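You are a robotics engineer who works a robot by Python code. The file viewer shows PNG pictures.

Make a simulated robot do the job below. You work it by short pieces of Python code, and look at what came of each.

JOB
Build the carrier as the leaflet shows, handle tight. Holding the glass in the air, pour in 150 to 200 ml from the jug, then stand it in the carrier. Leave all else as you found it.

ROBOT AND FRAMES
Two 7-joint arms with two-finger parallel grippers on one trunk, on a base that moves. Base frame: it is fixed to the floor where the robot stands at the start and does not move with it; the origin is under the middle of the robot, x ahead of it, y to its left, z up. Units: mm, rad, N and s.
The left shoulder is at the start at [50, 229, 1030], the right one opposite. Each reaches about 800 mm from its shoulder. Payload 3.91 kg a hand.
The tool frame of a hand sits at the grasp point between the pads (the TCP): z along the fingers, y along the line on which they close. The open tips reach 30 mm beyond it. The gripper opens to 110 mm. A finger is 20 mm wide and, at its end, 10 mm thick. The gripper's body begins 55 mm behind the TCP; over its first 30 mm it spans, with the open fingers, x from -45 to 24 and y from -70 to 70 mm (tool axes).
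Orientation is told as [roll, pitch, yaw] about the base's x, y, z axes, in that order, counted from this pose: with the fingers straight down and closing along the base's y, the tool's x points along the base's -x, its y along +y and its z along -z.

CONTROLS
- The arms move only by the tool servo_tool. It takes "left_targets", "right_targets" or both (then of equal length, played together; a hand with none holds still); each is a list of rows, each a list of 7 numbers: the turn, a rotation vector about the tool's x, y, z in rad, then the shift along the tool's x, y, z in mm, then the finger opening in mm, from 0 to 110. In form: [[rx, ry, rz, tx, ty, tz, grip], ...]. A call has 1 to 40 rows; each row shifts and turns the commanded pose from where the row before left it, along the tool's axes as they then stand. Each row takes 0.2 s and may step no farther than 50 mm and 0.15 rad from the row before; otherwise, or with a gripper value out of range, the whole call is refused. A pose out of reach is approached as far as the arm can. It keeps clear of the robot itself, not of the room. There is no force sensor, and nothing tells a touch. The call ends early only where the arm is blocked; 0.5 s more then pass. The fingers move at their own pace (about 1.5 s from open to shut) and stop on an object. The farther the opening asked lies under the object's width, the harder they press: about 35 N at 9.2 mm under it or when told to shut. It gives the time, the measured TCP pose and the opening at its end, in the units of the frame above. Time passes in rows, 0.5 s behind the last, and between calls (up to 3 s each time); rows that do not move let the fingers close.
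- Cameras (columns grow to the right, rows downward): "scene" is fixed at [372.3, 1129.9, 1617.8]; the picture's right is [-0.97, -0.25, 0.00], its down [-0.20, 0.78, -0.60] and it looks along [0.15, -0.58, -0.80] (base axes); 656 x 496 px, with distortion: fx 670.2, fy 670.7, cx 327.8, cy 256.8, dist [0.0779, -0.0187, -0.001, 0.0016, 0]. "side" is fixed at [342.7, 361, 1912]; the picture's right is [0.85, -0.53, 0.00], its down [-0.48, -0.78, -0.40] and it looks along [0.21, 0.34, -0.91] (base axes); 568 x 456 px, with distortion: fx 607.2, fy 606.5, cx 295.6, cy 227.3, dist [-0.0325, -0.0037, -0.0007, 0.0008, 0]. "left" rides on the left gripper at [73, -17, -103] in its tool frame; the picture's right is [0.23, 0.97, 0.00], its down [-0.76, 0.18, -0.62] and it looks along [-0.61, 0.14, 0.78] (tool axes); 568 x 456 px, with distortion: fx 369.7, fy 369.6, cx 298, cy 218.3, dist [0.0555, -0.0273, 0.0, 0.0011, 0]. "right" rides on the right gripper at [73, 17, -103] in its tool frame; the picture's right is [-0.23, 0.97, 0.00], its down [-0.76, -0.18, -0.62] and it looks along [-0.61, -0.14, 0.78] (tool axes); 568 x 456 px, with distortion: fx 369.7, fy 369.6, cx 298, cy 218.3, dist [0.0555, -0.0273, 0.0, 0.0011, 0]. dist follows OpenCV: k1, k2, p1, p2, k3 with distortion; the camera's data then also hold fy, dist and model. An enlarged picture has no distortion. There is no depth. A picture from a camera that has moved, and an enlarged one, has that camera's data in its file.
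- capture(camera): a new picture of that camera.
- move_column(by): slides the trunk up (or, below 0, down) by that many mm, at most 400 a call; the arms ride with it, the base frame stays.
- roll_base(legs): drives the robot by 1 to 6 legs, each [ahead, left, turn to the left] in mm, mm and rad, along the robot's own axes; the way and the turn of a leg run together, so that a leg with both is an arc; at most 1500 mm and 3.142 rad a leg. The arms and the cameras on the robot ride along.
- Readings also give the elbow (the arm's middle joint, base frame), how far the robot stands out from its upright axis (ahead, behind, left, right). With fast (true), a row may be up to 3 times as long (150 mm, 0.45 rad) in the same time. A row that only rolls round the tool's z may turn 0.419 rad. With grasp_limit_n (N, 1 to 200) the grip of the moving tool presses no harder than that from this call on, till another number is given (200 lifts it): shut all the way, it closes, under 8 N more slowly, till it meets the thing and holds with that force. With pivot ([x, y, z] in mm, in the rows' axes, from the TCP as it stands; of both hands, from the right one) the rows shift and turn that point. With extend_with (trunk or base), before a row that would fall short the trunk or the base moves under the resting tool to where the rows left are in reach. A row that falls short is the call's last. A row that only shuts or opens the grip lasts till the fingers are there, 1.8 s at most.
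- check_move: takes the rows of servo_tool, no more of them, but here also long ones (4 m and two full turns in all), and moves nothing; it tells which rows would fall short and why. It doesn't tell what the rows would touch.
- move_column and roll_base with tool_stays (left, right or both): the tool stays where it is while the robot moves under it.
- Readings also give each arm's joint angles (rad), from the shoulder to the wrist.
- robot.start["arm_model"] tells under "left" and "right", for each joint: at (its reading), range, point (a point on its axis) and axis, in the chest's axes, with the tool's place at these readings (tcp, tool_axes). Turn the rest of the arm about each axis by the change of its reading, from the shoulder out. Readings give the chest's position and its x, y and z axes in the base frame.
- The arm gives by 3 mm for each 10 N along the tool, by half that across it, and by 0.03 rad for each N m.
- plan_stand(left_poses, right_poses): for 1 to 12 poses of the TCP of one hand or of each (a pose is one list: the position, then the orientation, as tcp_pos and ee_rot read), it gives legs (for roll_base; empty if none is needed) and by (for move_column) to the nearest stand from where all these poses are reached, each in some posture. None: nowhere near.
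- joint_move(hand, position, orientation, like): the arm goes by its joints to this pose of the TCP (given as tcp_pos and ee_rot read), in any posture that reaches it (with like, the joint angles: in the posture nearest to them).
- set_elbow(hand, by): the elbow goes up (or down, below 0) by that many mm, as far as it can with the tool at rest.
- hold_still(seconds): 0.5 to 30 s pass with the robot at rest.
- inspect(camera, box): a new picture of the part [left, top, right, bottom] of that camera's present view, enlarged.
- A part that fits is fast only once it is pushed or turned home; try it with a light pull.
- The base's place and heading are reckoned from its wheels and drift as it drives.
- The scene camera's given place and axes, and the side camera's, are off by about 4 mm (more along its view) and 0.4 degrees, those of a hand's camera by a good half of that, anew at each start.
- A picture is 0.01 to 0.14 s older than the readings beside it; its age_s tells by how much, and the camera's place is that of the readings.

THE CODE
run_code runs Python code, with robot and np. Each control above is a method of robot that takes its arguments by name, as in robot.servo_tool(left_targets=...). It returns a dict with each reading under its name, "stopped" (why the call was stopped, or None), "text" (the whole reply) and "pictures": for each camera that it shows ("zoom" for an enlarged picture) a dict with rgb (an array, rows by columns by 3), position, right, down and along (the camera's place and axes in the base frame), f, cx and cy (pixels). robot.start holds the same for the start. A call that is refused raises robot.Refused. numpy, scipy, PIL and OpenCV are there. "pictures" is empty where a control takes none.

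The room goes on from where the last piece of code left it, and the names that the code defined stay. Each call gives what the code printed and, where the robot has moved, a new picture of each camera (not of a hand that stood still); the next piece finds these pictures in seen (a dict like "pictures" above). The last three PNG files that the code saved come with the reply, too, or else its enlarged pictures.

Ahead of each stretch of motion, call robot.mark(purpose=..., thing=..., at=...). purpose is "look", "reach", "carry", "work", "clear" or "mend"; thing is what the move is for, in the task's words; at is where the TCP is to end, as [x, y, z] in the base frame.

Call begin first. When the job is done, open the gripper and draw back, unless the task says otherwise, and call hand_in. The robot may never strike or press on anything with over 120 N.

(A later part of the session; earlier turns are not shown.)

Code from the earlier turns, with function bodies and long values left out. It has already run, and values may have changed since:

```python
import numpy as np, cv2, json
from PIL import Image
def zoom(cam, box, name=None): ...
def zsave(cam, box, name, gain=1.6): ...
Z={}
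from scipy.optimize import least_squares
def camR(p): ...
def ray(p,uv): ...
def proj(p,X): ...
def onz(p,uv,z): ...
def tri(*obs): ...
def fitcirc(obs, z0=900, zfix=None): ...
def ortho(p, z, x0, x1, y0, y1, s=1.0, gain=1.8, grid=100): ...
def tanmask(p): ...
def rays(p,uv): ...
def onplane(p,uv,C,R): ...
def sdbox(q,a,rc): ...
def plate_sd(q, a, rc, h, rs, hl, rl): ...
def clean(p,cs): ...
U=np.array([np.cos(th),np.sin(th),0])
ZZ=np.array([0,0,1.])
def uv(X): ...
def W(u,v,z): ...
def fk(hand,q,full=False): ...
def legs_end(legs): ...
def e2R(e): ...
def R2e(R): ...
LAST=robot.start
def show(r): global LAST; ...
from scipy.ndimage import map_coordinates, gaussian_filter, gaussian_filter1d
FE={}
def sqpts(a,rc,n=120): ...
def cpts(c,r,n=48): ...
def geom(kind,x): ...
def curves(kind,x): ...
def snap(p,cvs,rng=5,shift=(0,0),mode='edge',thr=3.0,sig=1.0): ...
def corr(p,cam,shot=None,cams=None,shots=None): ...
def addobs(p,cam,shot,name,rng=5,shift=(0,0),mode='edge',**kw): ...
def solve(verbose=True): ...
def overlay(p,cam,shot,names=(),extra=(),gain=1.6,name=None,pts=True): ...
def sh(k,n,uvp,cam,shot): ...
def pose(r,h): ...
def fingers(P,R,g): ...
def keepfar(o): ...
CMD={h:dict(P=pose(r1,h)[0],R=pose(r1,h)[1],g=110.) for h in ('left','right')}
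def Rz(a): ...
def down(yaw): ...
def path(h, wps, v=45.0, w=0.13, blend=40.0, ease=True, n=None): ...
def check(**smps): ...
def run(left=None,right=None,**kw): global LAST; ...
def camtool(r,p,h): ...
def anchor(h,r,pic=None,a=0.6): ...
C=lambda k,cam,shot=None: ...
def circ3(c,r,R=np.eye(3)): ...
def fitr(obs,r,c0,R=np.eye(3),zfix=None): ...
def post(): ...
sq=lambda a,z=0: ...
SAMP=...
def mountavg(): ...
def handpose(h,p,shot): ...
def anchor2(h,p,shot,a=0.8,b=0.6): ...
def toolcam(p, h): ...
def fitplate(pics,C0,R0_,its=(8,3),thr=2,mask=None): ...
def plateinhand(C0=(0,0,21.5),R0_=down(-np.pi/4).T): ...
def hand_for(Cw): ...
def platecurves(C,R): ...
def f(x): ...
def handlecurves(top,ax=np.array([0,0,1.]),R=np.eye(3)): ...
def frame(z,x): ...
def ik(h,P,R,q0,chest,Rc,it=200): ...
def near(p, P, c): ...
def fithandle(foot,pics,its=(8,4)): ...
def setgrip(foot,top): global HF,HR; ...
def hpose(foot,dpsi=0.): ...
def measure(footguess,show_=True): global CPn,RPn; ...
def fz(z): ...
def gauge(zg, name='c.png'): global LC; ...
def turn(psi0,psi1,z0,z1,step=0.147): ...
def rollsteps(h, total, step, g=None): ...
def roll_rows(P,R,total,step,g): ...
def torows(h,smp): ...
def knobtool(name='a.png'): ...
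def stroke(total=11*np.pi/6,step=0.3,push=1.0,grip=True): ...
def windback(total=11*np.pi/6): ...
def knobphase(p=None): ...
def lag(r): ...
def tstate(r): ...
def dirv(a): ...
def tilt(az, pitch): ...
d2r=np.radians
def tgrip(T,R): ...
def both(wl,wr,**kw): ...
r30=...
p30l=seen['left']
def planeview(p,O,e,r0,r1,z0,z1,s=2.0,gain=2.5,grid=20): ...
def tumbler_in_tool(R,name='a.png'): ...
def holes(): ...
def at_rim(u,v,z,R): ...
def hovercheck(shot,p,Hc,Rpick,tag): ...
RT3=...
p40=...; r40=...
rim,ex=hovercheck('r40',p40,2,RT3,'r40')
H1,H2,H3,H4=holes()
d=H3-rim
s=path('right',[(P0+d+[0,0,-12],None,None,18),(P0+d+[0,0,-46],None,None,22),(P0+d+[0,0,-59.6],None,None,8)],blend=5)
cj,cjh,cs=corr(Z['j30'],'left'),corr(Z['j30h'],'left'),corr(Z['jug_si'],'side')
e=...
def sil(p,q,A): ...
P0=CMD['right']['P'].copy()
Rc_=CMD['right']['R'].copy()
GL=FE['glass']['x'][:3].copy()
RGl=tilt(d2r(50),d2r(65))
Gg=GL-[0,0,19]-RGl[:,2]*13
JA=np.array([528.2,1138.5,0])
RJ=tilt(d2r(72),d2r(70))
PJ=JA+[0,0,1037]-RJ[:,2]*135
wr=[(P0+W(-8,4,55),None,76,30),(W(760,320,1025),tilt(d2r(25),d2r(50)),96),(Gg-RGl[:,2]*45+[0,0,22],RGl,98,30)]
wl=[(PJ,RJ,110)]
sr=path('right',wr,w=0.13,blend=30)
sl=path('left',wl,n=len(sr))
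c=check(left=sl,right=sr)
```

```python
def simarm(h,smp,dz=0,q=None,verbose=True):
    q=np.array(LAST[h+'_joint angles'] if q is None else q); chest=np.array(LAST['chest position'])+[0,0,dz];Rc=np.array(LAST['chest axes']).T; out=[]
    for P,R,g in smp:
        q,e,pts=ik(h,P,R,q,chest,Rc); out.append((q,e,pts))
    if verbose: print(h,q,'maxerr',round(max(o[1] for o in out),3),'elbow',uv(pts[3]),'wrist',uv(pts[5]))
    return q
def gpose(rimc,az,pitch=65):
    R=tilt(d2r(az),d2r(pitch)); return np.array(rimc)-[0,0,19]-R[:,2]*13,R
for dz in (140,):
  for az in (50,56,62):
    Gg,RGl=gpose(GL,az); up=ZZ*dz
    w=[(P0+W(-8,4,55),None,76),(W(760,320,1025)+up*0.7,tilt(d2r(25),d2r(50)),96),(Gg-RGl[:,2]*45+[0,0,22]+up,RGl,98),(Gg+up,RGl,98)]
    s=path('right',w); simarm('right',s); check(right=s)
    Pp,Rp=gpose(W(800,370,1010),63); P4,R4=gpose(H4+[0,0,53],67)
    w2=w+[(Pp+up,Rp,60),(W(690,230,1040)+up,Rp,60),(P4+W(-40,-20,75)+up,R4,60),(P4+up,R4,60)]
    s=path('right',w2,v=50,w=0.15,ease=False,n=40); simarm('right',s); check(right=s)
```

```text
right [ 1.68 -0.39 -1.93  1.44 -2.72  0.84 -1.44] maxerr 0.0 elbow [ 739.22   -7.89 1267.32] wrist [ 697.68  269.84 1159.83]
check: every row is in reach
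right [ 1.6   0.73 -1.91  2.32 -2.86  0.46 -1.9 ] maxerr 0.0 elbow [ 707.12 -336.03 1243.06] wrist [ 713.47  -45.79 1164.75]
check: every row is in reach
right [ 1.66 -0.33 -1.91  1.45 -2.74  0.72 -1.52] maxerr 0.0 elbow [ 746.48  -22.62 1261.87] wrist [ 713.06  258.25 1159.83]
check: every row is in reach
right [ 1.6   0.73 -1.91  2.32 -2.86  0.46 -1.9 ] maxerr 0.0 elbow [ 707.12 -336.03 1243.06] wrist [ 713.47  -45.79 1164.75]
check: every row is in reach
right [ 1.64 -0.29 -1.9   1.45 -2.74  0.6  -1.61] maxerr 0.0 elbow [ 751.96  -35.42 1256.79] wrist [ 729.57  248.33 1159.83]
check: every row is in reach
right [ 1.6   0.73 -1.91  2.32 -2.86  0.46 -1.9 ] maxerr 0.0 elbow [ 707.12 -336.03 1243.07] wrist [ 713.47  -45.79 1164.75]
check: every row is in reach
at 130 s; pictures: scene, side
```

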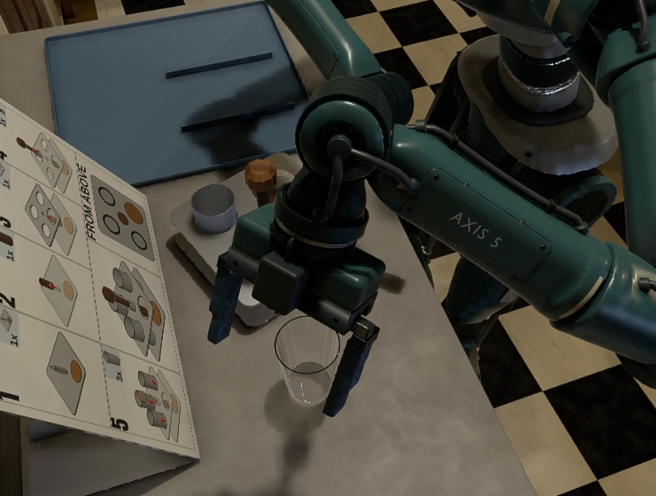

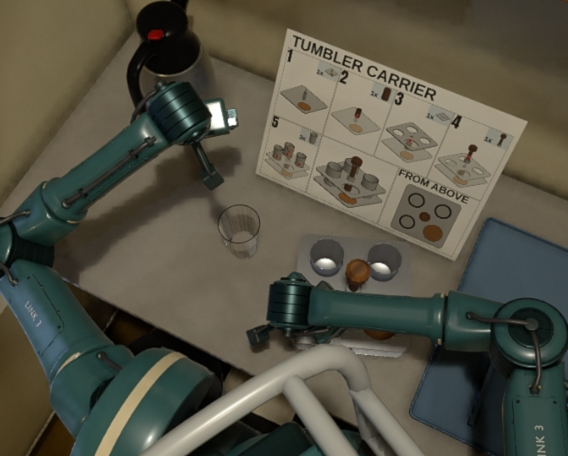

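```python
up=ZZ*140
Gg,RGl=gpose(GL,54)
wr=[(P0+W(-8,4,60),None,76,30),(W(752,300,1105),tilt(d2r(20),d2r(46)),96),(Gg-RGl[:,2]*45+[0,0,22]+up,RGl,98)]
sr=path('right',wr,w=0.13,blend=30); sl=path('left',[(PJ+up,RJ,110)],w=0.13); print(len(sr),len(sl))
sl+=[sl[-1]]*(len(sr)-len(sl))
simarm('left',sl);simarm('right',sr)
c=check(left=sl,right=sr)
if 'fall short' not in c['text']:
    r42=run(left=sl,right=sr)
    if r42['stopped'] is None:
        r43=show(robot.move_column(by=-140))
        for h in CMD: CMD[h]['P']=CMD[h]['P']-up; print(h,uv(pose(r43,h)[0]-CMD[h]['P']))
```

```text
16 9
left [ 1.31  0.71 -0.97  1.3  -0.03 -1.82  1.28] maxerr 0.0 elbow [ 693.25  506.14 1190.79] wrist [ 955.91  396.77 1288.21]
right [ 1.78 -0.25 -1.85  1.68 -2.68  0.87 -1.48] maxerr 0.0 elbow [ 751.39  -47.56 1297.81] wrist [ 683.83  228.94 1200.84]
check: every row is in reach
left uv [1010.55  567.69 1222.9 ] rot [0.0, -1.222, 1.813] grip 108.6 meas-cmd(uv) [-0.46  1.16 -0.27] mrad [ 0.26  0.06 -0.64] q [1.306, 0.71, -0.948, 1.302, -0.045, -1.817, 1.269] elb [ 691.49  501.8  1188.4 ]
right uv [ 785.69  367.97 1119.2 ] rot [-0.005, -1.133, 1.503] grip 97.3 meas-cmd(uv) [ 0.61 -0.26 -1.4 ] mrad [-1.61 -2.01 -1.01] q [1.778, -0.244, -1.843, 1.677, -2.67, 0.866, -1.491] elb [ 749.66  -47.01 1297.2 ]
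clock 133.7 chest [302.6, 285.9, 1240.9] rows 16
left xyz [558.1, 1016.0, 1082.5] uv [1010.84  567.39 1082.5 ] rot [-0.001, -1.222, 1.813] grip 108.6 q [1.319, 0.716, -0.969, 1.302, -0.03, -1.819, 1.276] elbow [ 693.98  502.96 1049.5 ]
right xyz [471.9, 727.1, 980.8] uv [784.95 367.73 980.8 ] rot [-0.003, -1.133, 1.501] grip 97.3 q [1.777, -0.243, -1.838, 1.677, -2.665, 0.869, -1.499] elbow [ 751.86  -48.02 1155.5 ]
stopped None clock 136.0 base [299.7, 288.3, 0.571] chest [302.0, 285.9, 1099.6]
left [-0.18  0.86 -0.67]
right [-0.13 -0.5   0.2 ]
at 136 s; pictures: scene, right, left, side
```

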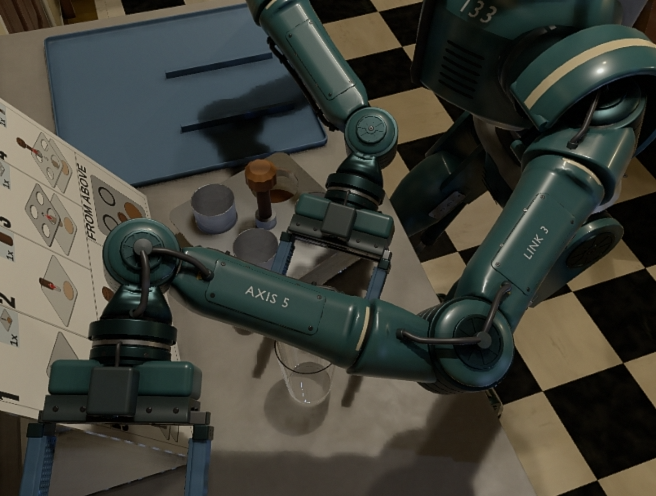

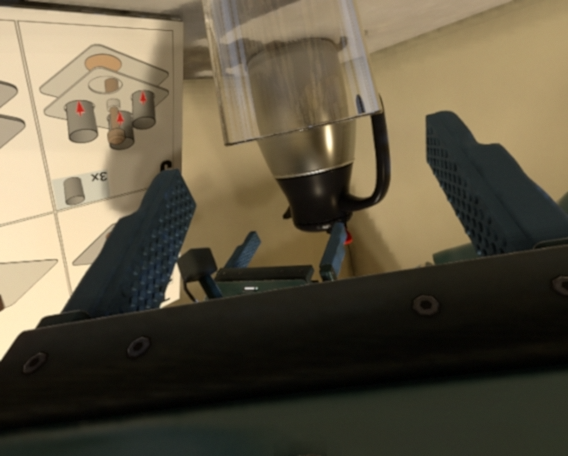

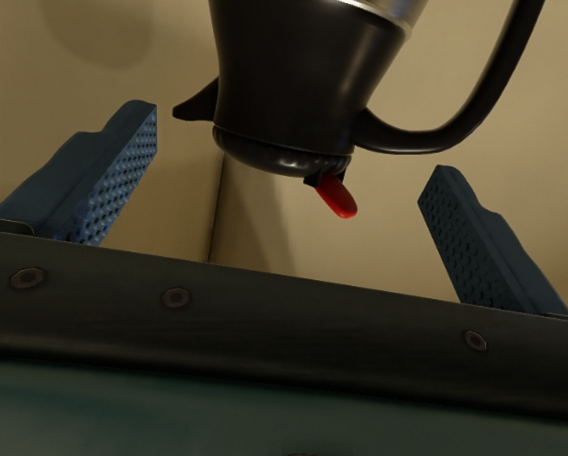

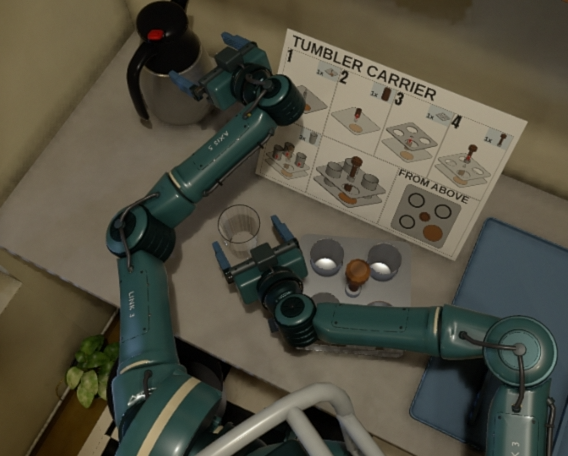

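```python
p43l=seen['left'];p43r=seen['right'];SAMP['left'].append((r43,p43l));SAMP['right'].append((r43,p43r));mountavg()
def save180(p,name,gain=2.8): Image.fromarray(np.clip(255*(p['rgb']/255*gain)**0.75,0,255).astype(np.uint8)[::-1,::-1]).save(name)
Z['j43']=zoom('left',[155,0,470,250]);Z['j43lev']=zoom('left',[275,135,385,228]);Z['j43sp']=zoom('left',[160,60,270,160]);Z['j43r']=zoom('right',[240,90,420,255]);Z['j43h']=zoom('left',[330,0,568,200])
save180(Z['j43'],'a.png');save180(Z['j43lev'],'b.png',4);save180(Z['j43sp'],'c.png',4)
```

```text
at 136 s; pictures: a.png, b.png, c.png
```

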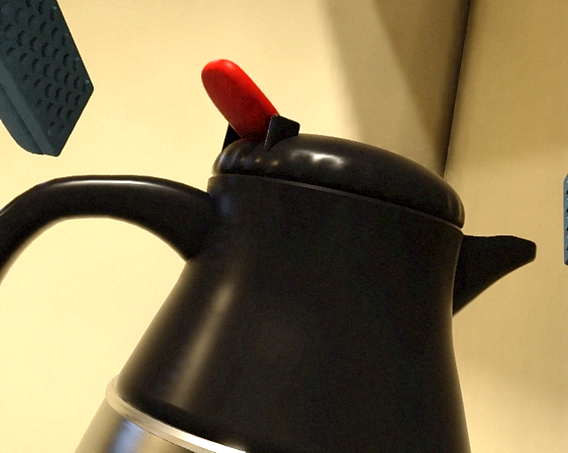

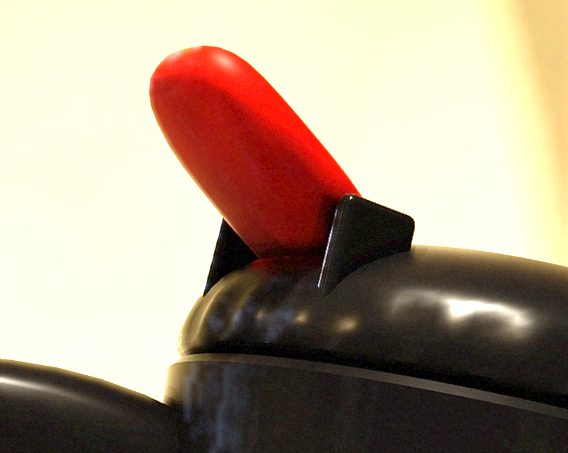

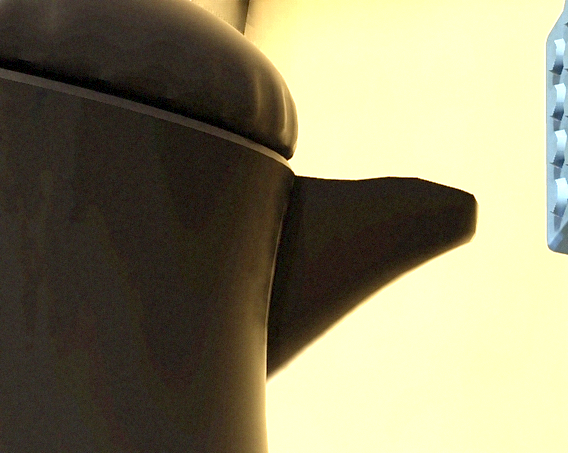

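```python
c43=corr(Z['j43'],'left');c43r=corr(Z['j43r'],'right');c43h=corr(Z['j43h'],'left');c43s=corr(Z['j43sp'],'left');c43v=corr(Z['j43lev'],'left')
cj,cs=corr(Z['j30'],'left'),corr(Z['jug_si'],'side')
f180=lambda pts:[(567-x,452-y) for x,y in pts]
lid43=f180([(208,180),(240,175),(300,182),(360,198),(420,217),(462,235)])
ring43=f180([(108,385),(135,407),(180,432),(235,451)])
print('neck top',*[(c,uv(c[:3]),round(e,2)) for c,e in [fitcirc([(c43,lid43),(cj,[(130,402),(160,388),(205,385),(255,392),(290,407)])],1072)]])
print('ring',*[(c,uv(c[:3]),round(e,2)) for c,e in [fitcirc([(c43,ring43),(cs,[(197,225),(230,250),(280,256),(330,243),(370,214),(389,170),(380,130)]),(cj,[(134,278),(165,255),(215,249),(270,260),(310,283),(329,305)])],1005)]])
Image.fromarray(np.clip(255*(Z['j43r']['rgb']/255*2.8)**0.75,0,255).astype(np.uint8)).save('c.png')
e=dirv(d2r(182))
Image.fromarray(planeview(corr(p43l,'left'),JA,e,-100,150,980,1140,s=4,grid=10)).save('a.png')
Image.fromarray(np.hstack([planeview(c43r,JA,e,-100,150,845,1140,s=2),planeview(cj,JA,e,-100,150,845,1140,s=2)])).save('b.png')
```

```text
neck top (array([ 525.99, 1140.87, 1076.84,   47.39]), array([1049.59,  690.36, 1076.84]), 2.68)
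ring (array([ 527.62, 1136.24, 1007.61,   59.2 ]), array([1048.53,  685.57, 1007.61]), 1.05)
at 136 s; pictures: c.png, a.png, b.png
```

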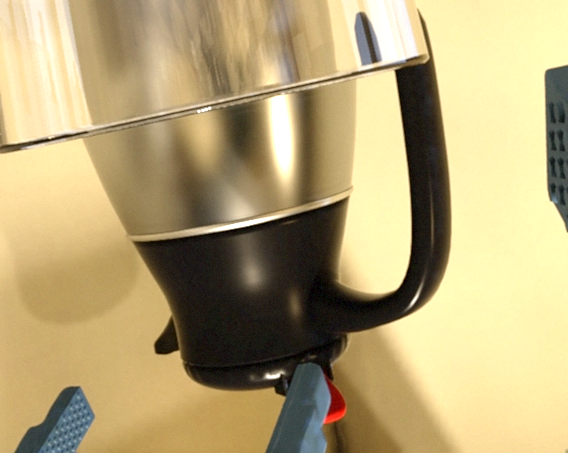

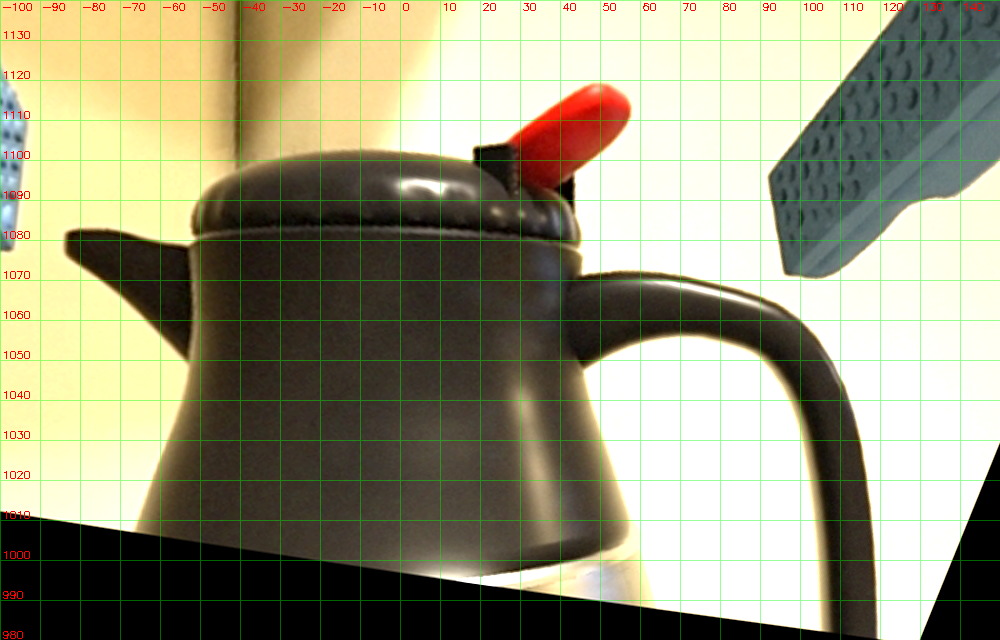

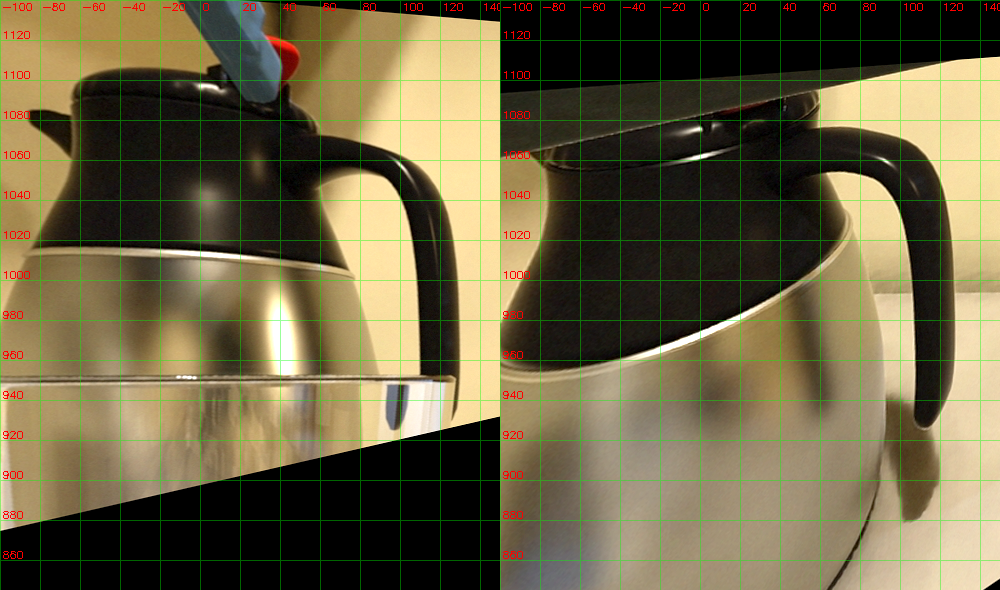

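```python
Z['j43n']=zoom('left',[195,0,430,150]);Z['j43rn']=zoom('right',[262,150,372,235])
def neck_edges(p,A,zs,r0):
    g=gaussian_filter(np.sqrt(p['rgb'].astype(float).mean(2)),0.8); out=[]
    d=(A-p['position'])[:2]; D=np.linalg.norm(d); d/=D; n=np.array([-d[1],d[0]])
    for s in (1,-1):
        for z in zs:
            rr=r0(z)+np.arange(-7,7,0.05); 
            X=np.c_[A[:2]+s*rr[:,None]*n*np.sqrt(1-(rr[:,None]/D)**2)-d*(rr[:,None]**2/D),np.full(len(rr),z)]; q=proj(p,X)
            if q.min()<2 or q[:,0].max()>565 or q[:,1].max()>450: continue
            pr=map_coordinates(g,[q[:,1],q[:,0]],order=1); dd=gaussian_filter1d(pr,5,order=1); j=np.argmax(dd); out.append((s,z,q[j]))
    return out
r0=lambda z: np.interp(z,[1005,1020,1030,1040,1050,1080],[60,55,51.5,48,46.3,46.3])
views=[corr(Z['j43n'],'left'),corr(Z['j43rn'],'right'),corr(Z['j30'],'left')]
ED=[neck_edges(p,JA,np.arange(1014,1046,3.),r0) for p in views]
def f(x):
    A=np.array([x[0],x[1],0]); out=[]
    for p,E in zip(views,ED):
        for s,z,q in E:
            r,zz=sil(p,q,A); t=(zz-1030)/10; out.append(r-(x[2]+x[3]*t+x[4]*t*t))
    return np.array(out)
s=least_squares(f,[JA[0],JA[1],51.5,-3.5,0],loss='cauchy',f_scale=0.4); print(s.x,uv([s.x[0],s.x[1],0]),np.round(s.fun,1),[len(E) for E in ED])
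JA=np.array([s.x[0],s.x[1],0]); PROF=s.x[2:]
print('spout tip',tri((c43s,(567-474,452-218)),(c43r,(156,347))), 'lever top',tri((c43v,(567-190,452-60)),(corr(Z['jug_top'],'side'),(205,205))))
X,_=tri((c43s,(567-474,452-218)),(c43r,(156,347)));print(uv(X-JA))
Ph_,Rh_=pose(r43,'left')
overlay(Z['j43'],'left',None,[],[circ3(JA+[0,0,z],PROF@[1,(z-1030)/10,((z-1030)/10)**2]) for z in (1015,1030,1045)],name='a.png',gain=3)
w=zoom('left',[0,60,568,320]); overlay(toolcam(w,'left'),None,None,[],fingers(np.zeros(3),np.eye(3),108.6),name='b.png',gain=3);
```

```text
[ 528.46 1139.35   51.7    -3.35    0.  ] [1050.89  687.76    0.  ] [-0.1 -0.1 -0.  -0.  -0.  -0.  -0.1 -0.2 -0.2 -0.2  0.2 -0.1 -0.1 -0.1 -0.1 -0.  -0.1 -0.1 -0.2 -0.2 -0.2  0.2  2.   2.   2.1  2.1  2.1  2.1  2.   1.9  1.7
  1.6  1.8 -2.7 -2.7 -2.6 -2.6 -2.6 -2.6 -2.6 -2.7 -2.7 -2.7 -2.3 -0.1 -0.1 -0.  -0.   0.   0.   0.  -0.3  0.   5.8 -5.2  1.3  0.4  0.3  0.2  0.2  0.3  0.2
  0.1  0.  -0.1  0.2] [22, 22, 22]
spout tip (array([ 597.13, 1181.92, 1079.45]), [0.62, 0.62]) lever top (array([ 495.93, 1090.51, 1111.6 ]), [1.91, 1.91])
[  80.8    -0.16 1079.45]
at 136 s; pictures: a.png, b.png
```

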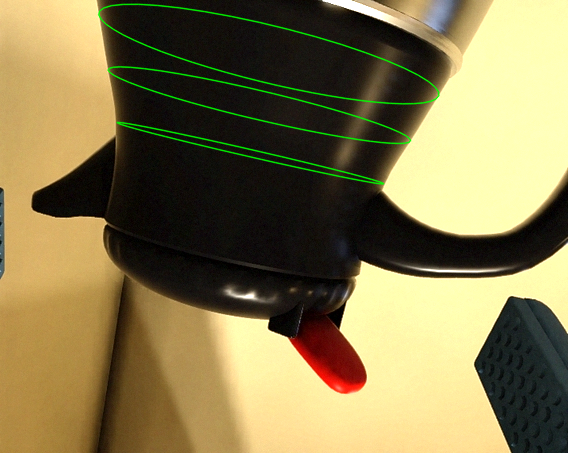

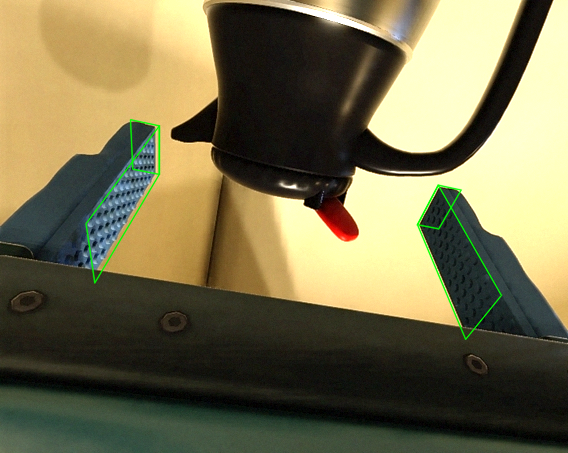

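```python
anchor('left',r43,p43l,0.7); anchor('right',r43,p43r,0.6)
Z['g43']=zoom('right',[190,0,400,165]); overlay(Z['g43'],'right',None,['glass'],name='c.png',gain=1.6)
RJ=tilt(d2r(75),d2r(80))
sgn=np.sign((RJ[:,1]@U))   # +1 if tool y points to the spout side
RJ=RJ@Rz(0)
for a in (0.026,-0.026):
    Rt_=RJ@Rz(a)
    if (Rt_[:,1]*sgn)[2]>0: RJg=Rt_
PJg=JA+[0,0,1039.5]-RJg[:,2]*2
robot.mark(purpose='reach',thing='jug, and the glass with the right hand',at=[float(x) for x in PJg])
sl=path('left',[(PJg-RJg[:,2]*95,RJg,103),(PJg-RJg[:,2]*65,RJg,103,20)],v=25,w=0.07,blend=15); sl=sl[:-1]+[(sl[-1][0],RJg,110.)]
sr=path('right',[(Gg-RGl[:,2]*20+[0,0,4],RGl,96),(Gg,RGl,94,16)],v=22,blend=15,n=len(sl))
simarm('left',sl+[(PJg,RJg,110)])
c=check(left=sl+[(PJg-RJg[:,2]*30,RJg,110),(PJg,RJg,110)],right=sr+[sr[-1]]*2)
if 'fall short' not in c['text']: r44=run(left=sl,right=sr)
```

```text
left [ 1.33  0.66 -1.05  0.77 -0.19 -1.35  1.44] maxerr 0.0 elbow [ 702.5   492.56 1048.14] wrist [1001.94  505.1  1072.84]
check: every row is in reach
left uv [1034.61  625.04 1051.8 ] rot [-0.154, -1.398, 2.028] grip 109.4 meas-cmd(uv) [0.8  1.02 0.67] mrad [3.86 0.39 5.84] q [1.278, 0.693, -1.031, 1.052, -0.202, -1.595, 1.421] elb [ 693.82  502.7  1038.2 ]
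right uv [809.14 400.14 939.1 ] rot [-0.003, -1.133, 1.501] grip 94.6 meas-cmd(uv) [ 0.09 -1.09 -0.48] mrad [-1.55 -1.16 -1.2 ] q [1.667, -0.347, -1.908, 1.447, -2.724, 0.763, -1.511] elb [ 745.49  -19.67 1121.8 ]
clock 137.5 chest [302.1, 285.9, 1099.6] rows 6
at 138 s; pictures: scene, right, left, side, c.png
```

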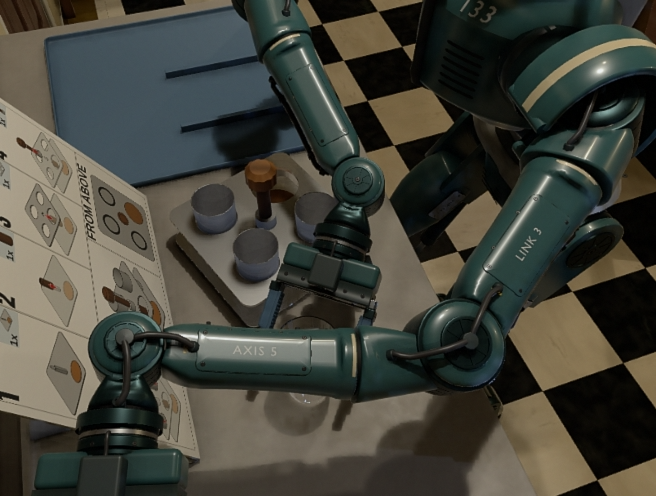

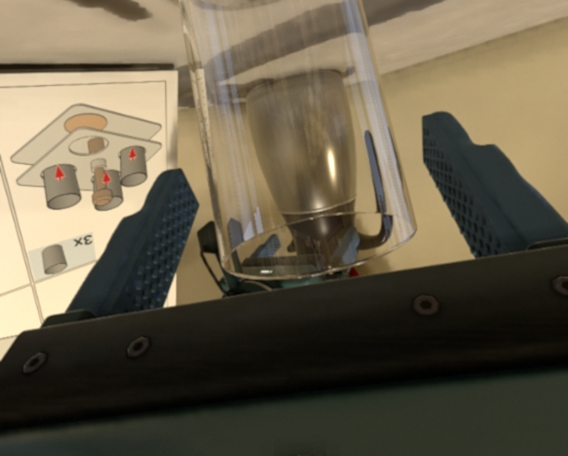

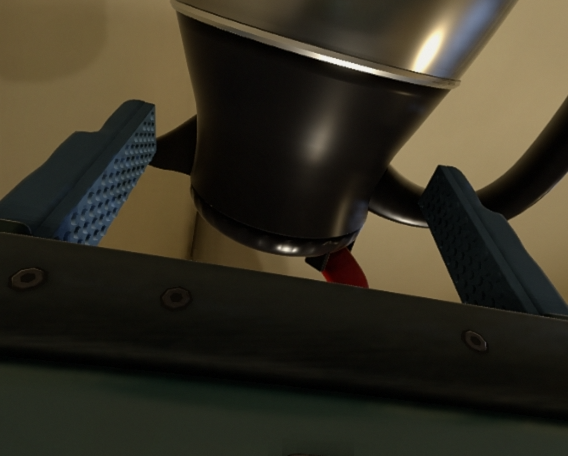

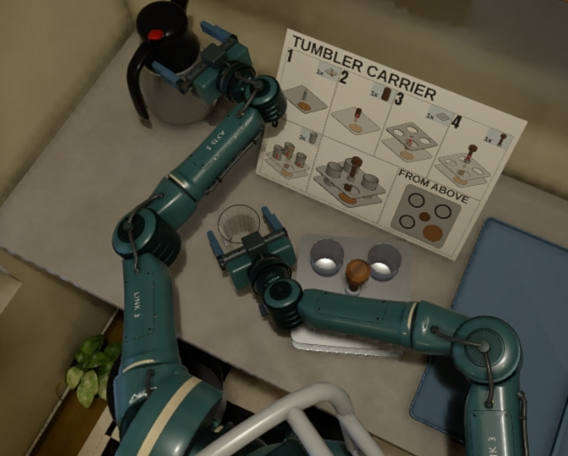

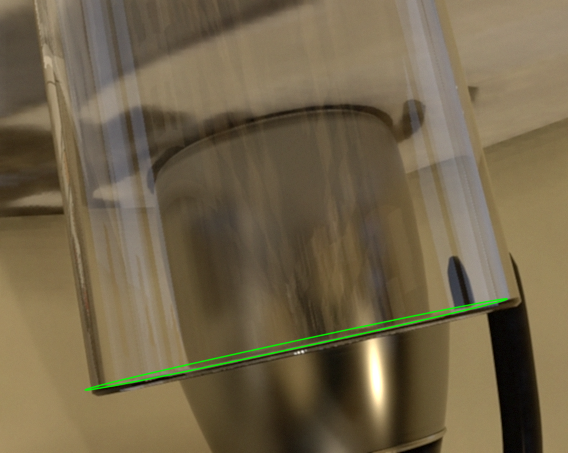

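```python
p44l=seen['left'];p44r=seen['right'];SAMP['left'].append((r44,p44l));SAMP['right'].append((r44,p44r));mountavg()
Z['j44']=zoom('left',[140,0,480,273]);Z['j44a']=zoom('left',[340,130,480,242])
def cmdcam(p,h):
    # the picture's camera placed by the commanded pose of the hand
    t=toolcam(p,h); P,R=CMD[h]['P'],CMD[h]['R']; q=dict(t); q['position']=P+R@t['position']
    q['right'],q['down'],q['along']=camR(t)@R.T; return q
cc=cmdcam(Z['j44'],'left')
r0=lambda z: np.interp(z,[1005,1045,1050,1080],[60,46.7,46.2,46.2])
E=neck_edges(cc,JA,np.arange(1014,1044,2.),r0)
ringpts=snap(cc,[circ3(JA+[0,0,1009.5],58.8)],10,thr=3); 
def f(x):
    A=np.array([x[0],x[1],0]); out=[]
    for s,z,q in E:
        r,zz=sil(cc,q,A); out.append(r-(51.7-0.335*(zz-x[2]-1030)))
    return np.r_[out,((A-JA)@dirv(d2r(75)))/1.5,x[2]/1.5]
s=least_squares(f,[JA[0],JA[1],0],loss='cauchy',f_scale=0.4); A=np.array([s.x[0],s.x[1],0]); print('axis by command',uv(A),'offset along tool y',(A-JA)@RJg[:,1],'dz',s.x[2],np.round(s.fun,1))
ex=[circ3(A+[0,0,z+s.x[2]],r) for z,r in ((1009.5,58.6),(1030,51.7),(1078,46.3))]
overlay(cc,None,None,[],ex+fingers(A+[0,0,1039.5]-RJg[:,2]*2,RJg,109.4),name='a.png',gain=3)
Image.fromarray(planeview(cc,A,dirv(d2r(180)),-100,130,990,1130,s=4,grid=10)).save('b.png')
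Z['g44']=zoom('right',[160,0,450,290]); gc=cmdcam(Z['g44'],'right'); overlay(gc,None,None,[],[circ3(GL,36.25)],name='c.png',gain=1.6);
```

```text
axis by command [1050.85  687.64    0.  ] offset along tool y 0.0040952554842472125 dz 0.120844335090848 [-0.1 -0.   0.   0.   0.   0.   0.1  0.1  0.   0.  -0.  -0.  -0.1 -0.   0.1 -0.1 -0.1 -0.1 -0.1 -0.   0.1  0.1  0.1  0.1  0.1  0.  -0.  -0.1  0.   0.1 -0.1
  0.1]
at 138 s; pictures: a.png, b.png, c.png
```

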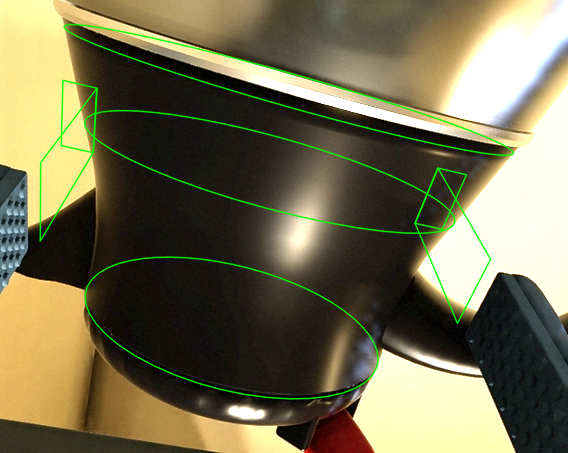

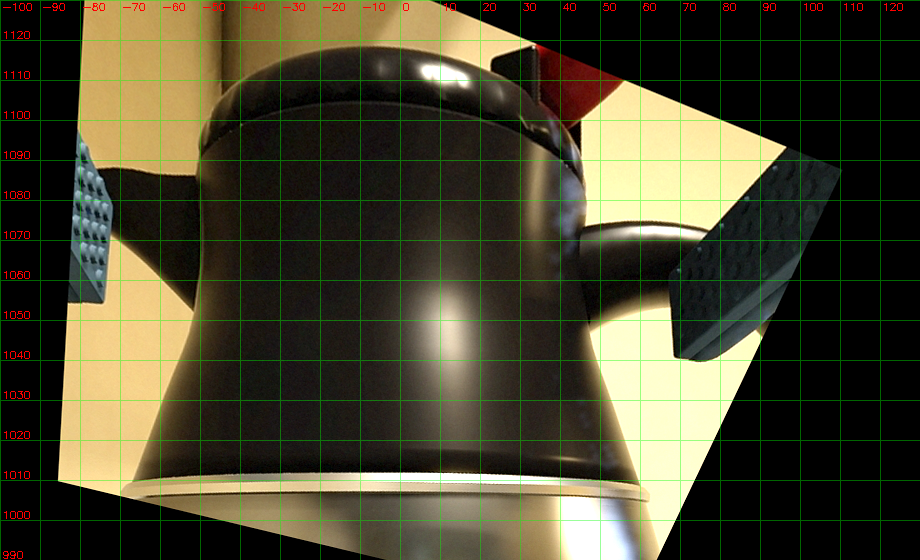

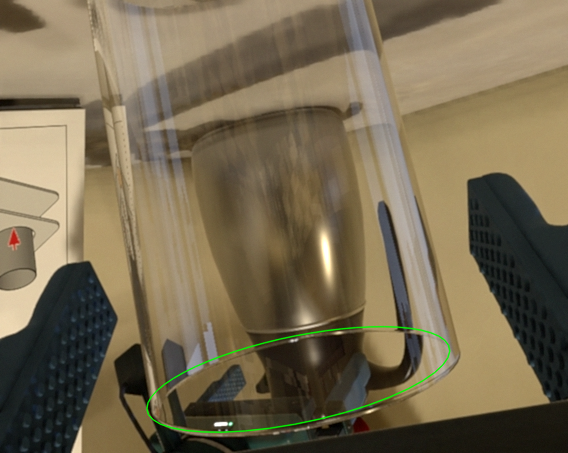

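```python
pts=[(153,415),(200,432),(260,436),(330,425),(400,400),(450,370),(460,355),(430,333),(380,329),(300,338),(220,362),(170,392)]
gr,e=fitr([(gc,pts)],36.25,GL); print('rim by command',uv(gr),e,uv(GL))
for rng in (4,3):
    P=snap(gc,[circ3(gr,36.25)],rng,mode='bright',thr=0.6); gr2,e=fitr([(gc,P)],36.25,gr)
print(uv(gr2),e,len(P))
dg=gr2-GL; dg=(dg@RGl[:,1])*RGl[:,1]+np.array([0,0,0.5*dg[2]]); print(uv(dg))
PJg=A+[0,0,1039.5]-RJg[:,2]*2
sl=path('left',[(PJg,RJg,110,14)]); sr=path('right',[(Gg+dg,RGl,82)],n=len(sl))
r45=run(left=sl,right=sr)
Z['j45']=zoom('left',[60,0,520,300]); overlay(cmdcam(Z['j45'],'left'),None,None,[],ex,name='a.png',gain=3)
Z['j45s']=zsave('side',[110,0,260,135],'b.png',2.5)
```

```text
rim by command [814.56 412.46 954.45] 0.48519154667074105 [815.98 410.76 953.09]
[813.8  411.88 954.06] 0.37586407250851295 38
[-1.96  1.42  0.49]
left uv [1050.61  686.11 1040.4 ] rot [-0.153, -1.396, 2.026] grip 109.4 meas-cmd(uv) [0.27 0.38 0.55] mrad [ 1.98 -0.33  4.83] q [1.318, 0.656, -1.018, 0.761, -0.223, -1.351, 1.436] elb [ 704.01  489.17 1046.9 ]
right uv [808.45 403.39 939.4 ] rot [-0.003, -1.133, 1.501] grip 82.3 meas-cmd(uv) [ 1.36  0.74 -0.67] mrad [-1.55 -1.16 -1.2 ] q [1.669, -0.353, -1.906, 1.445, -2.723, 0.768, -1.511] elb [ 742.39  -18.21 1120.  ]
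clock 139.3 chest [302.1, 286.0, 1099.6] rows 7
at 139 s; pictures: scene, right, left, side, a.png, b.png
```

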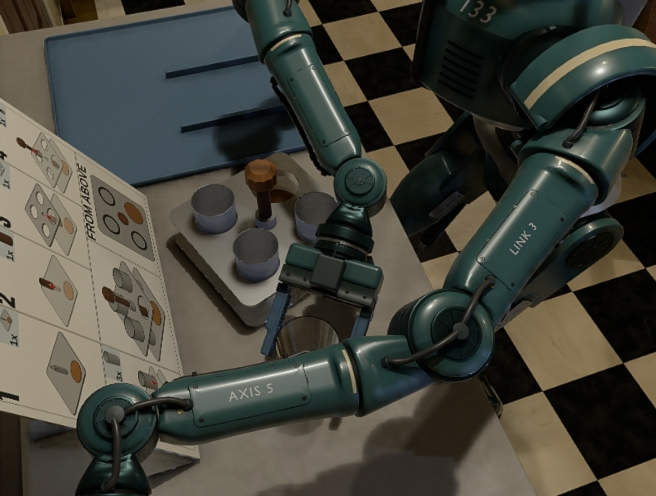

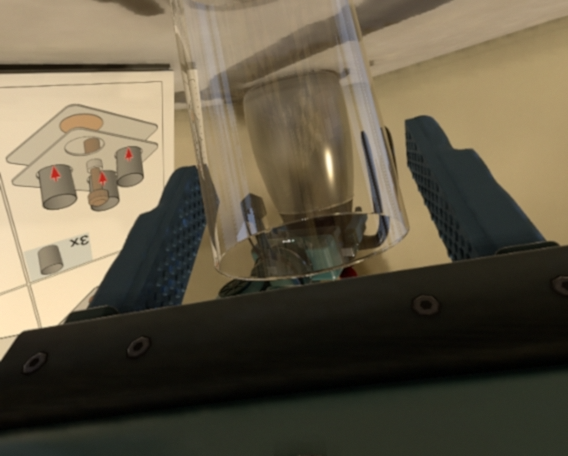

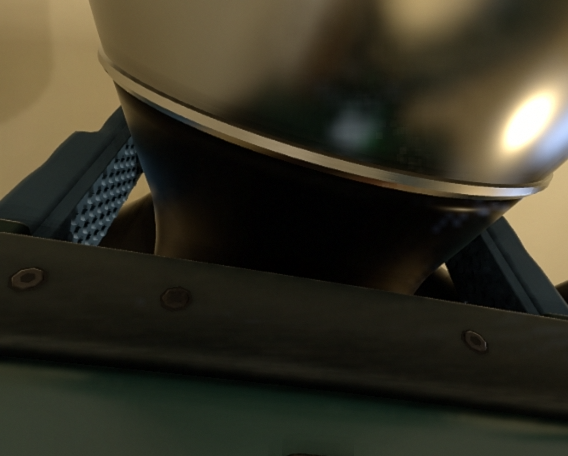

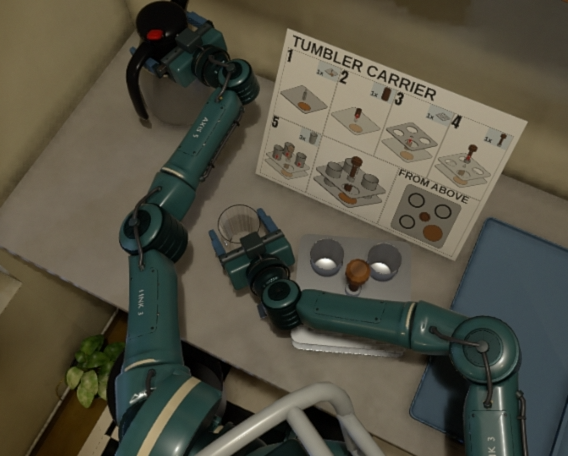

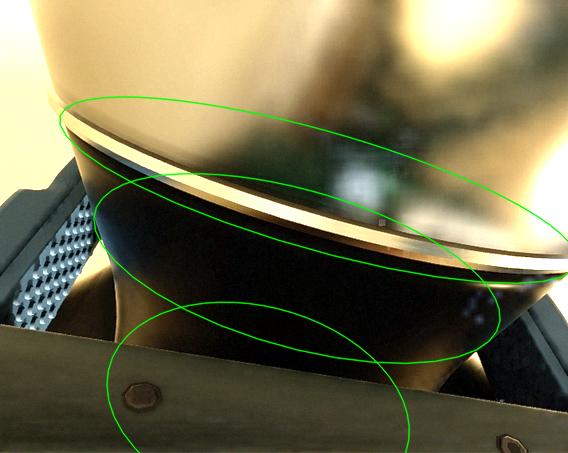

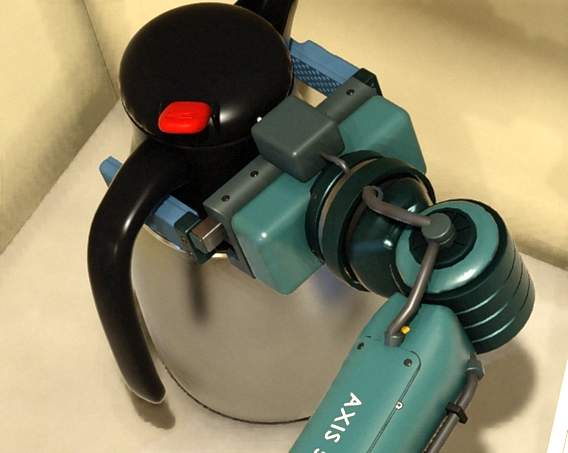

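```python
PL_,RL_=CMD['left']['P'].copy(),CMD['left']['R'].copy();PR_,RR_=CMD['right']['P'].copy(),CMD['right']['R'].copy()
r46=run(left=[(PL_,RL_,80.)],right=[(PR_,RR_,64.)])
Z['j46']=zoom('left',[60,0,520,300]); Z['j46s']=zoom('side',[110,0,260,135]);Z['j46r']=zoom('right',[215,50,405,260])
robot.mark(purpose='carry',thing='jug',at=[float(x) for x in PL_+[0,0,22]])
sl=path('left',[(PL_+[0,0,22],None,None,6)])
r47=run(left=sl)
Z['j47']=zsave('left',[60,0,520,300],'a.png',2.5); Z['j47s']=zsave('side',[110,0,260,135],'b.png',2.5);Z['j47r']=zsave('right',[215,50,405,260],'c.png',2)
```

```text
left uv [1048.78  687.14 1039.2 ] rot [-0.166, -1.397, 2.041] grip 102.2 meas-cmd(uv) [-1.57  1.4  -0.65] mrad [ 3.88 -1.9   7.03] q [1.314, 0.66, -1.016, 0.766, -0.223, -1.354, 1.438] elb [ 702.73  492.79 1043.  ]
right uv [808.28 403.5  939.6 ] rot [-0.003, -1.133, 1.501] grip 70.7 meas-cmd(uv) [ 1.19  0.85 -0.47] mrad [-1.55 -1.16 -1.2 ] q [1.669, -0.353, -1.906, 1.445, -2.723, 0.768, -1.51] elb [ 742.39  -18.21 1120.  ]
clock 140.4 chest [301.8, 286.0, 1099.6] rows 1
left uv [1049.88  686.45 1062.6 ] rot [-0.148, -1.395, 2.02] grip 102.1 meas-cmd(uv) [-0.46  0.72  0.75] mrad [0.7  0.02 3.75] q [1.347, 0.665, -1.002, 0.791, -0.218, -1.375, 1.386] elb [ 700.92  492.16 1053.1 ]
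clock 142.6 chest [303.3, 286.9, 1100.2] rows 6
at 143 s; pictures: scene, right, left, side, a.png, b.png, c.png
```

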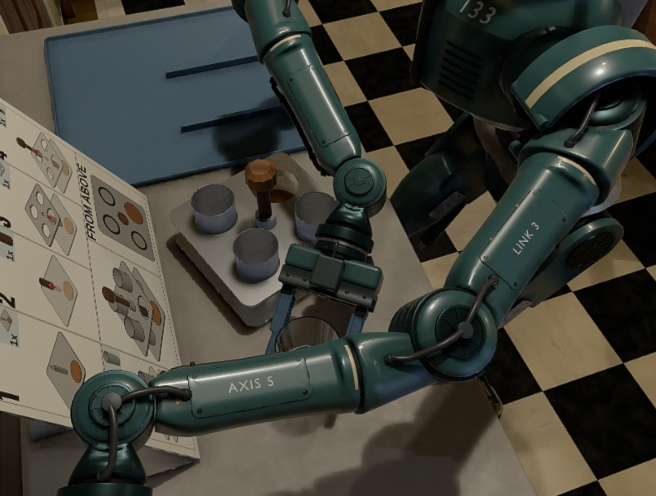

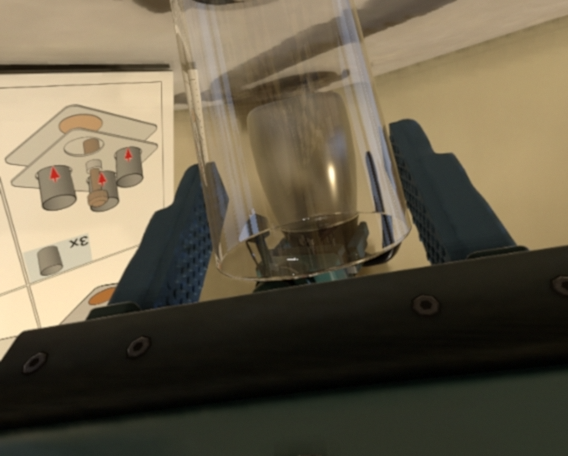

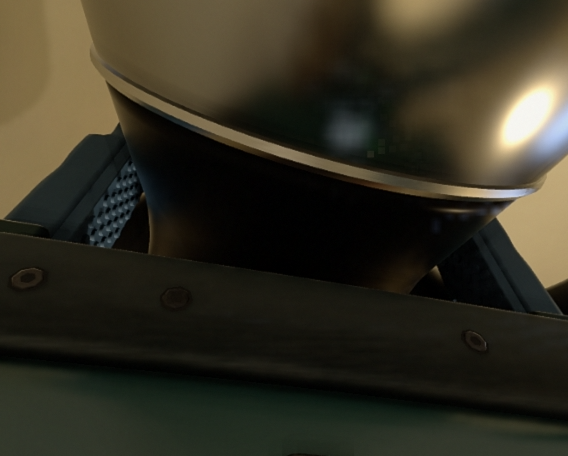

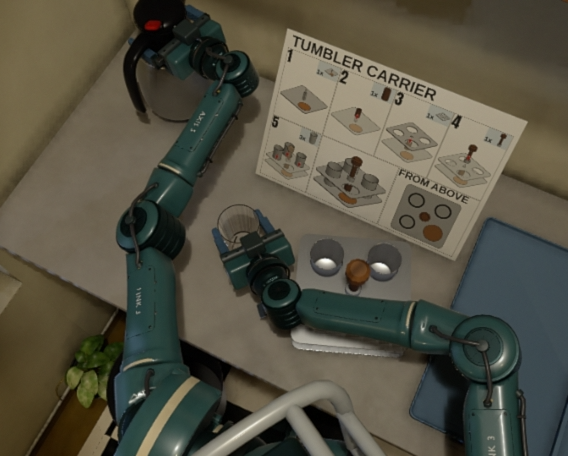

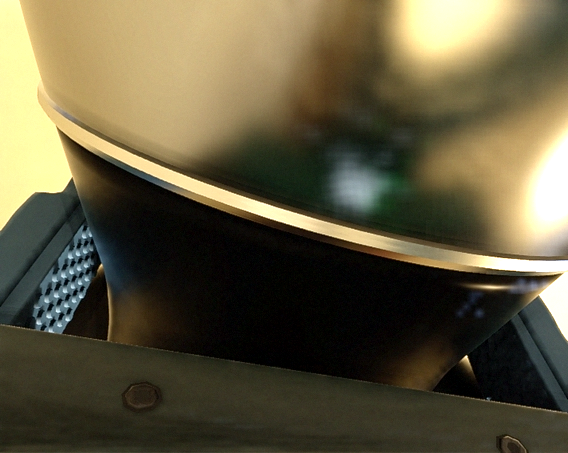

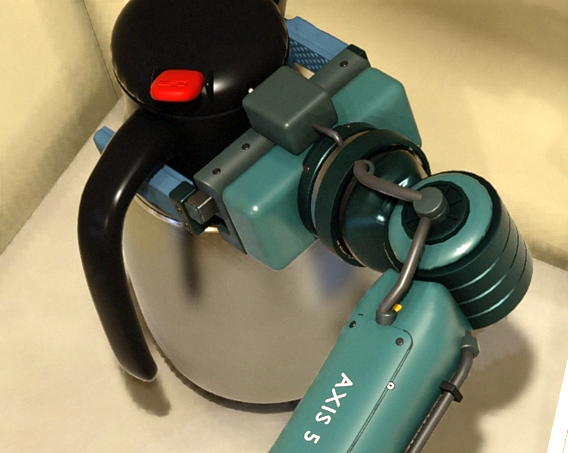

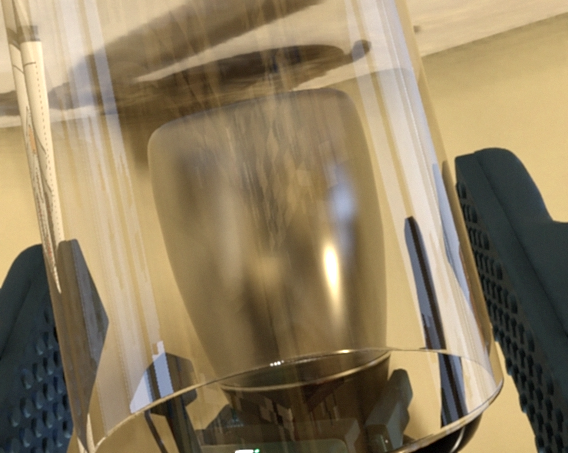

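```python
GL=FE['glass']['x'][:3].copy()
cl,csc,csi=corr(Z['l1_glass'],'left','l1'),corr(Z['gl_sc'],'scene'),corr(Z['gl_si'],'side')
def crop(p,box,k,name=None,ex=(),gain=1.9):
    x0,y0,x1,y1=box; q=dict(p); q['rgb']=cv2.resize(p['rgb'][y0:y1,x0:x1],None,fx=k,fy=k,interpolation=cv2.INTER_CUBIC)
    q['f']=p['f']*k; q['fy']=p.get('fy',p['f'])*k; q['cx']=(p['cx']-x0+.5)*k-.5; q['cy']=(p['cy']-y0+.5)*k-.5
    if name: overlay(q,None,None,[],ex,name=name,gain=gain)
    return q
ka=crop(cl,(230,40,450,255),3,'a.png');kb=crop(csc,(240,195,425,375),3,'b.png');kc=crop(csi,(205,200,410,400),3,'c.png')
```

```text
at 143 s; pictures: a.png, b.png, c.png
```

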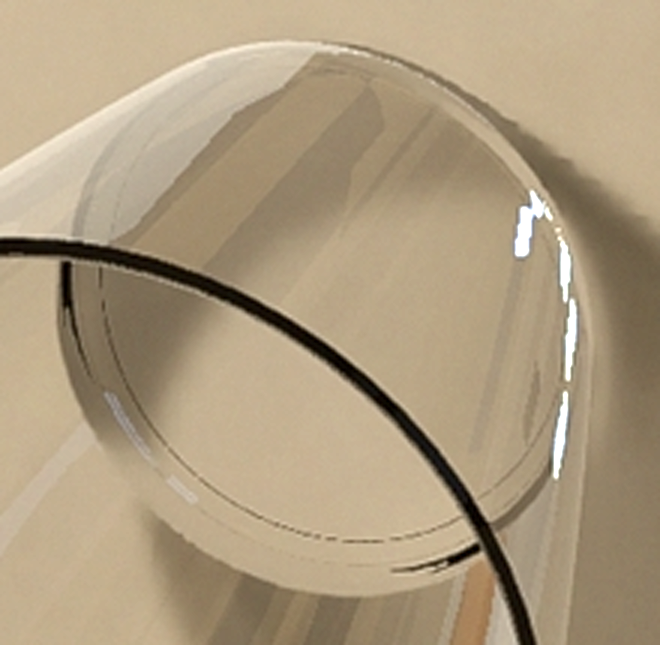

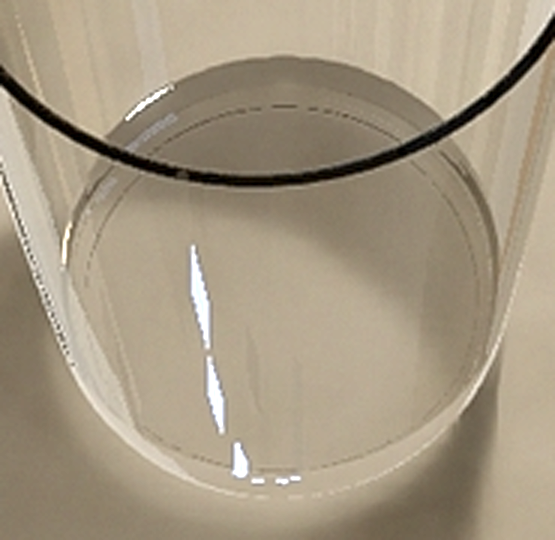

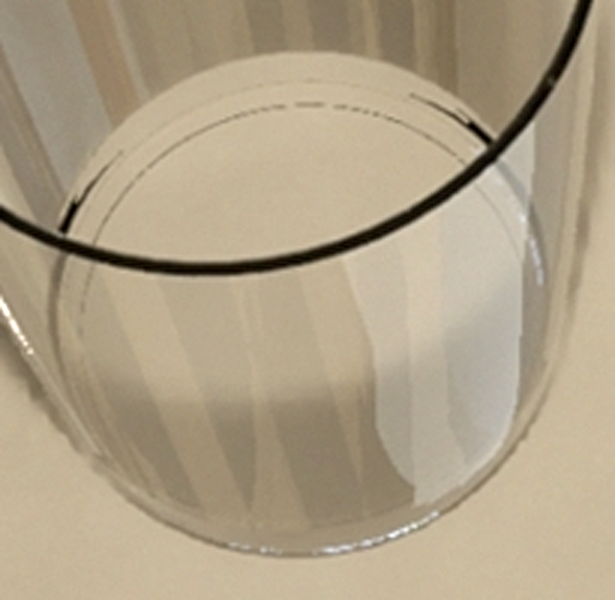

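```python
def fitz(obs):
    def f(x): return np.concatenate([np.linalg.norm(onplane(p,P,np.r_[GL[:2],x[0]],np.eye(3)),axis=1)-x[1] for p,P in obs])
    s=least_squares(f,[857,26]); return s.x,np.abs(s.fun).max()
print('thin line',fitz([(ka,[(101,275),(125,380),(200,480),(280,527),(360,541),(450,524),(125,155),(330,70)]),(kb,[(285,106),(200,125),(380,130),(90,260),(475,260),(200,462),(280,471),(370,455)]),(kc,[(305,104),(180,143),(430,143),(85,290),(520,240)])]))
print('fillet top',fitz([(ka,[(57,310),(100,445),(200,547),(350,596),(430,586),(73,220)]),(kb,[(285,56),(180,84),(400,93),(495,240)]),(kc,[(305,51),(180,85),(430,88),(95,165)])]))
print('outer foot',fitz([(ka,[(300,41),(400,62),(500,135),(220,54)]),(kb,[(280,497),(180,478),(390,473)]),(kc,[(295,556),(190,537),(420,526)])]))
print('rim',GL[2],FE['glass']['x'][3],'base top',FE['top2']['x'][2]-50)
# wall from silhouettes in the right camera
def glass_sil(p,Gc,zs):
    g=gaussian_filter(p['rgb'].astype(float).mean(2),0.7); d=(Gc-p['position'])[:2]; D=np.linalg.norm(d); d/=D; n=np.array([-d[1],d[0]]); rows=[]
    rr=np.arange(24,42,0.04)
    for s in (-1,1):
        im=[]
        for z in zs:
            X=np.c_[Gc[:2]+s*rr[:,None]*n*np.sqrt(1-(rr[:,None]/D)**2)-d*(rr[:,None]**2/D),np.full(len(rr),z)]; q=proj(p,X)
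            im.append(np.stack([map_coordinates(p['rgb'][...,c].astype(float),[q[:,1],q[:,0]],order=1) for c in range(3)],1))
        rows.append(np.array(im))
    im=np.clip(np.hstack(rows)*1.7,0,255).astype(np.uint8).copy()
    for k in (0,1):
        for r in range(26,42,2):
            c=int((r-24)/0.04)+k*len(rr); cv2.line(im,(c,0),(c,12),(255,0,0),1);cv2.line(im,(c,len(zs)-12),(c,len(zs)),(255,0,0),1); cv2.putText(im,str(r),(c-8,24),0,0.4,(255,0,0),1)
    for i,z in enumerate(zs):
        if abs(z-round(z/10)*10)<0.05: cv2.putText(im,str(int(round(z))),(0,i+4),0,0.4,(0,255,0),1); cv2.line(im,(30,i),(im.shape[1],i),(0,255,0),1)
    return im
Image.fromarray(glass_sil(cl,GL,np.arange(960,848,-0.2))).save('a.png')
Image.fromarray(glass_sil(gc,gr2,np.arange(960,870,-0.2))).save('b.png')
```

```text
thin line (array([852.28,  23.79]), np.float64(1.0922995907367294))
fillet top (array([861.48,  25.83]), np.float64(0.7038842555943461))
outer foot (array([852.33,  26.76]), np.float64(0.49827269167187893))
rim 953.0878381761452 36.25523324784352 base top 855.0061377183537
at 143 s; pictures: a.png, b.png
```

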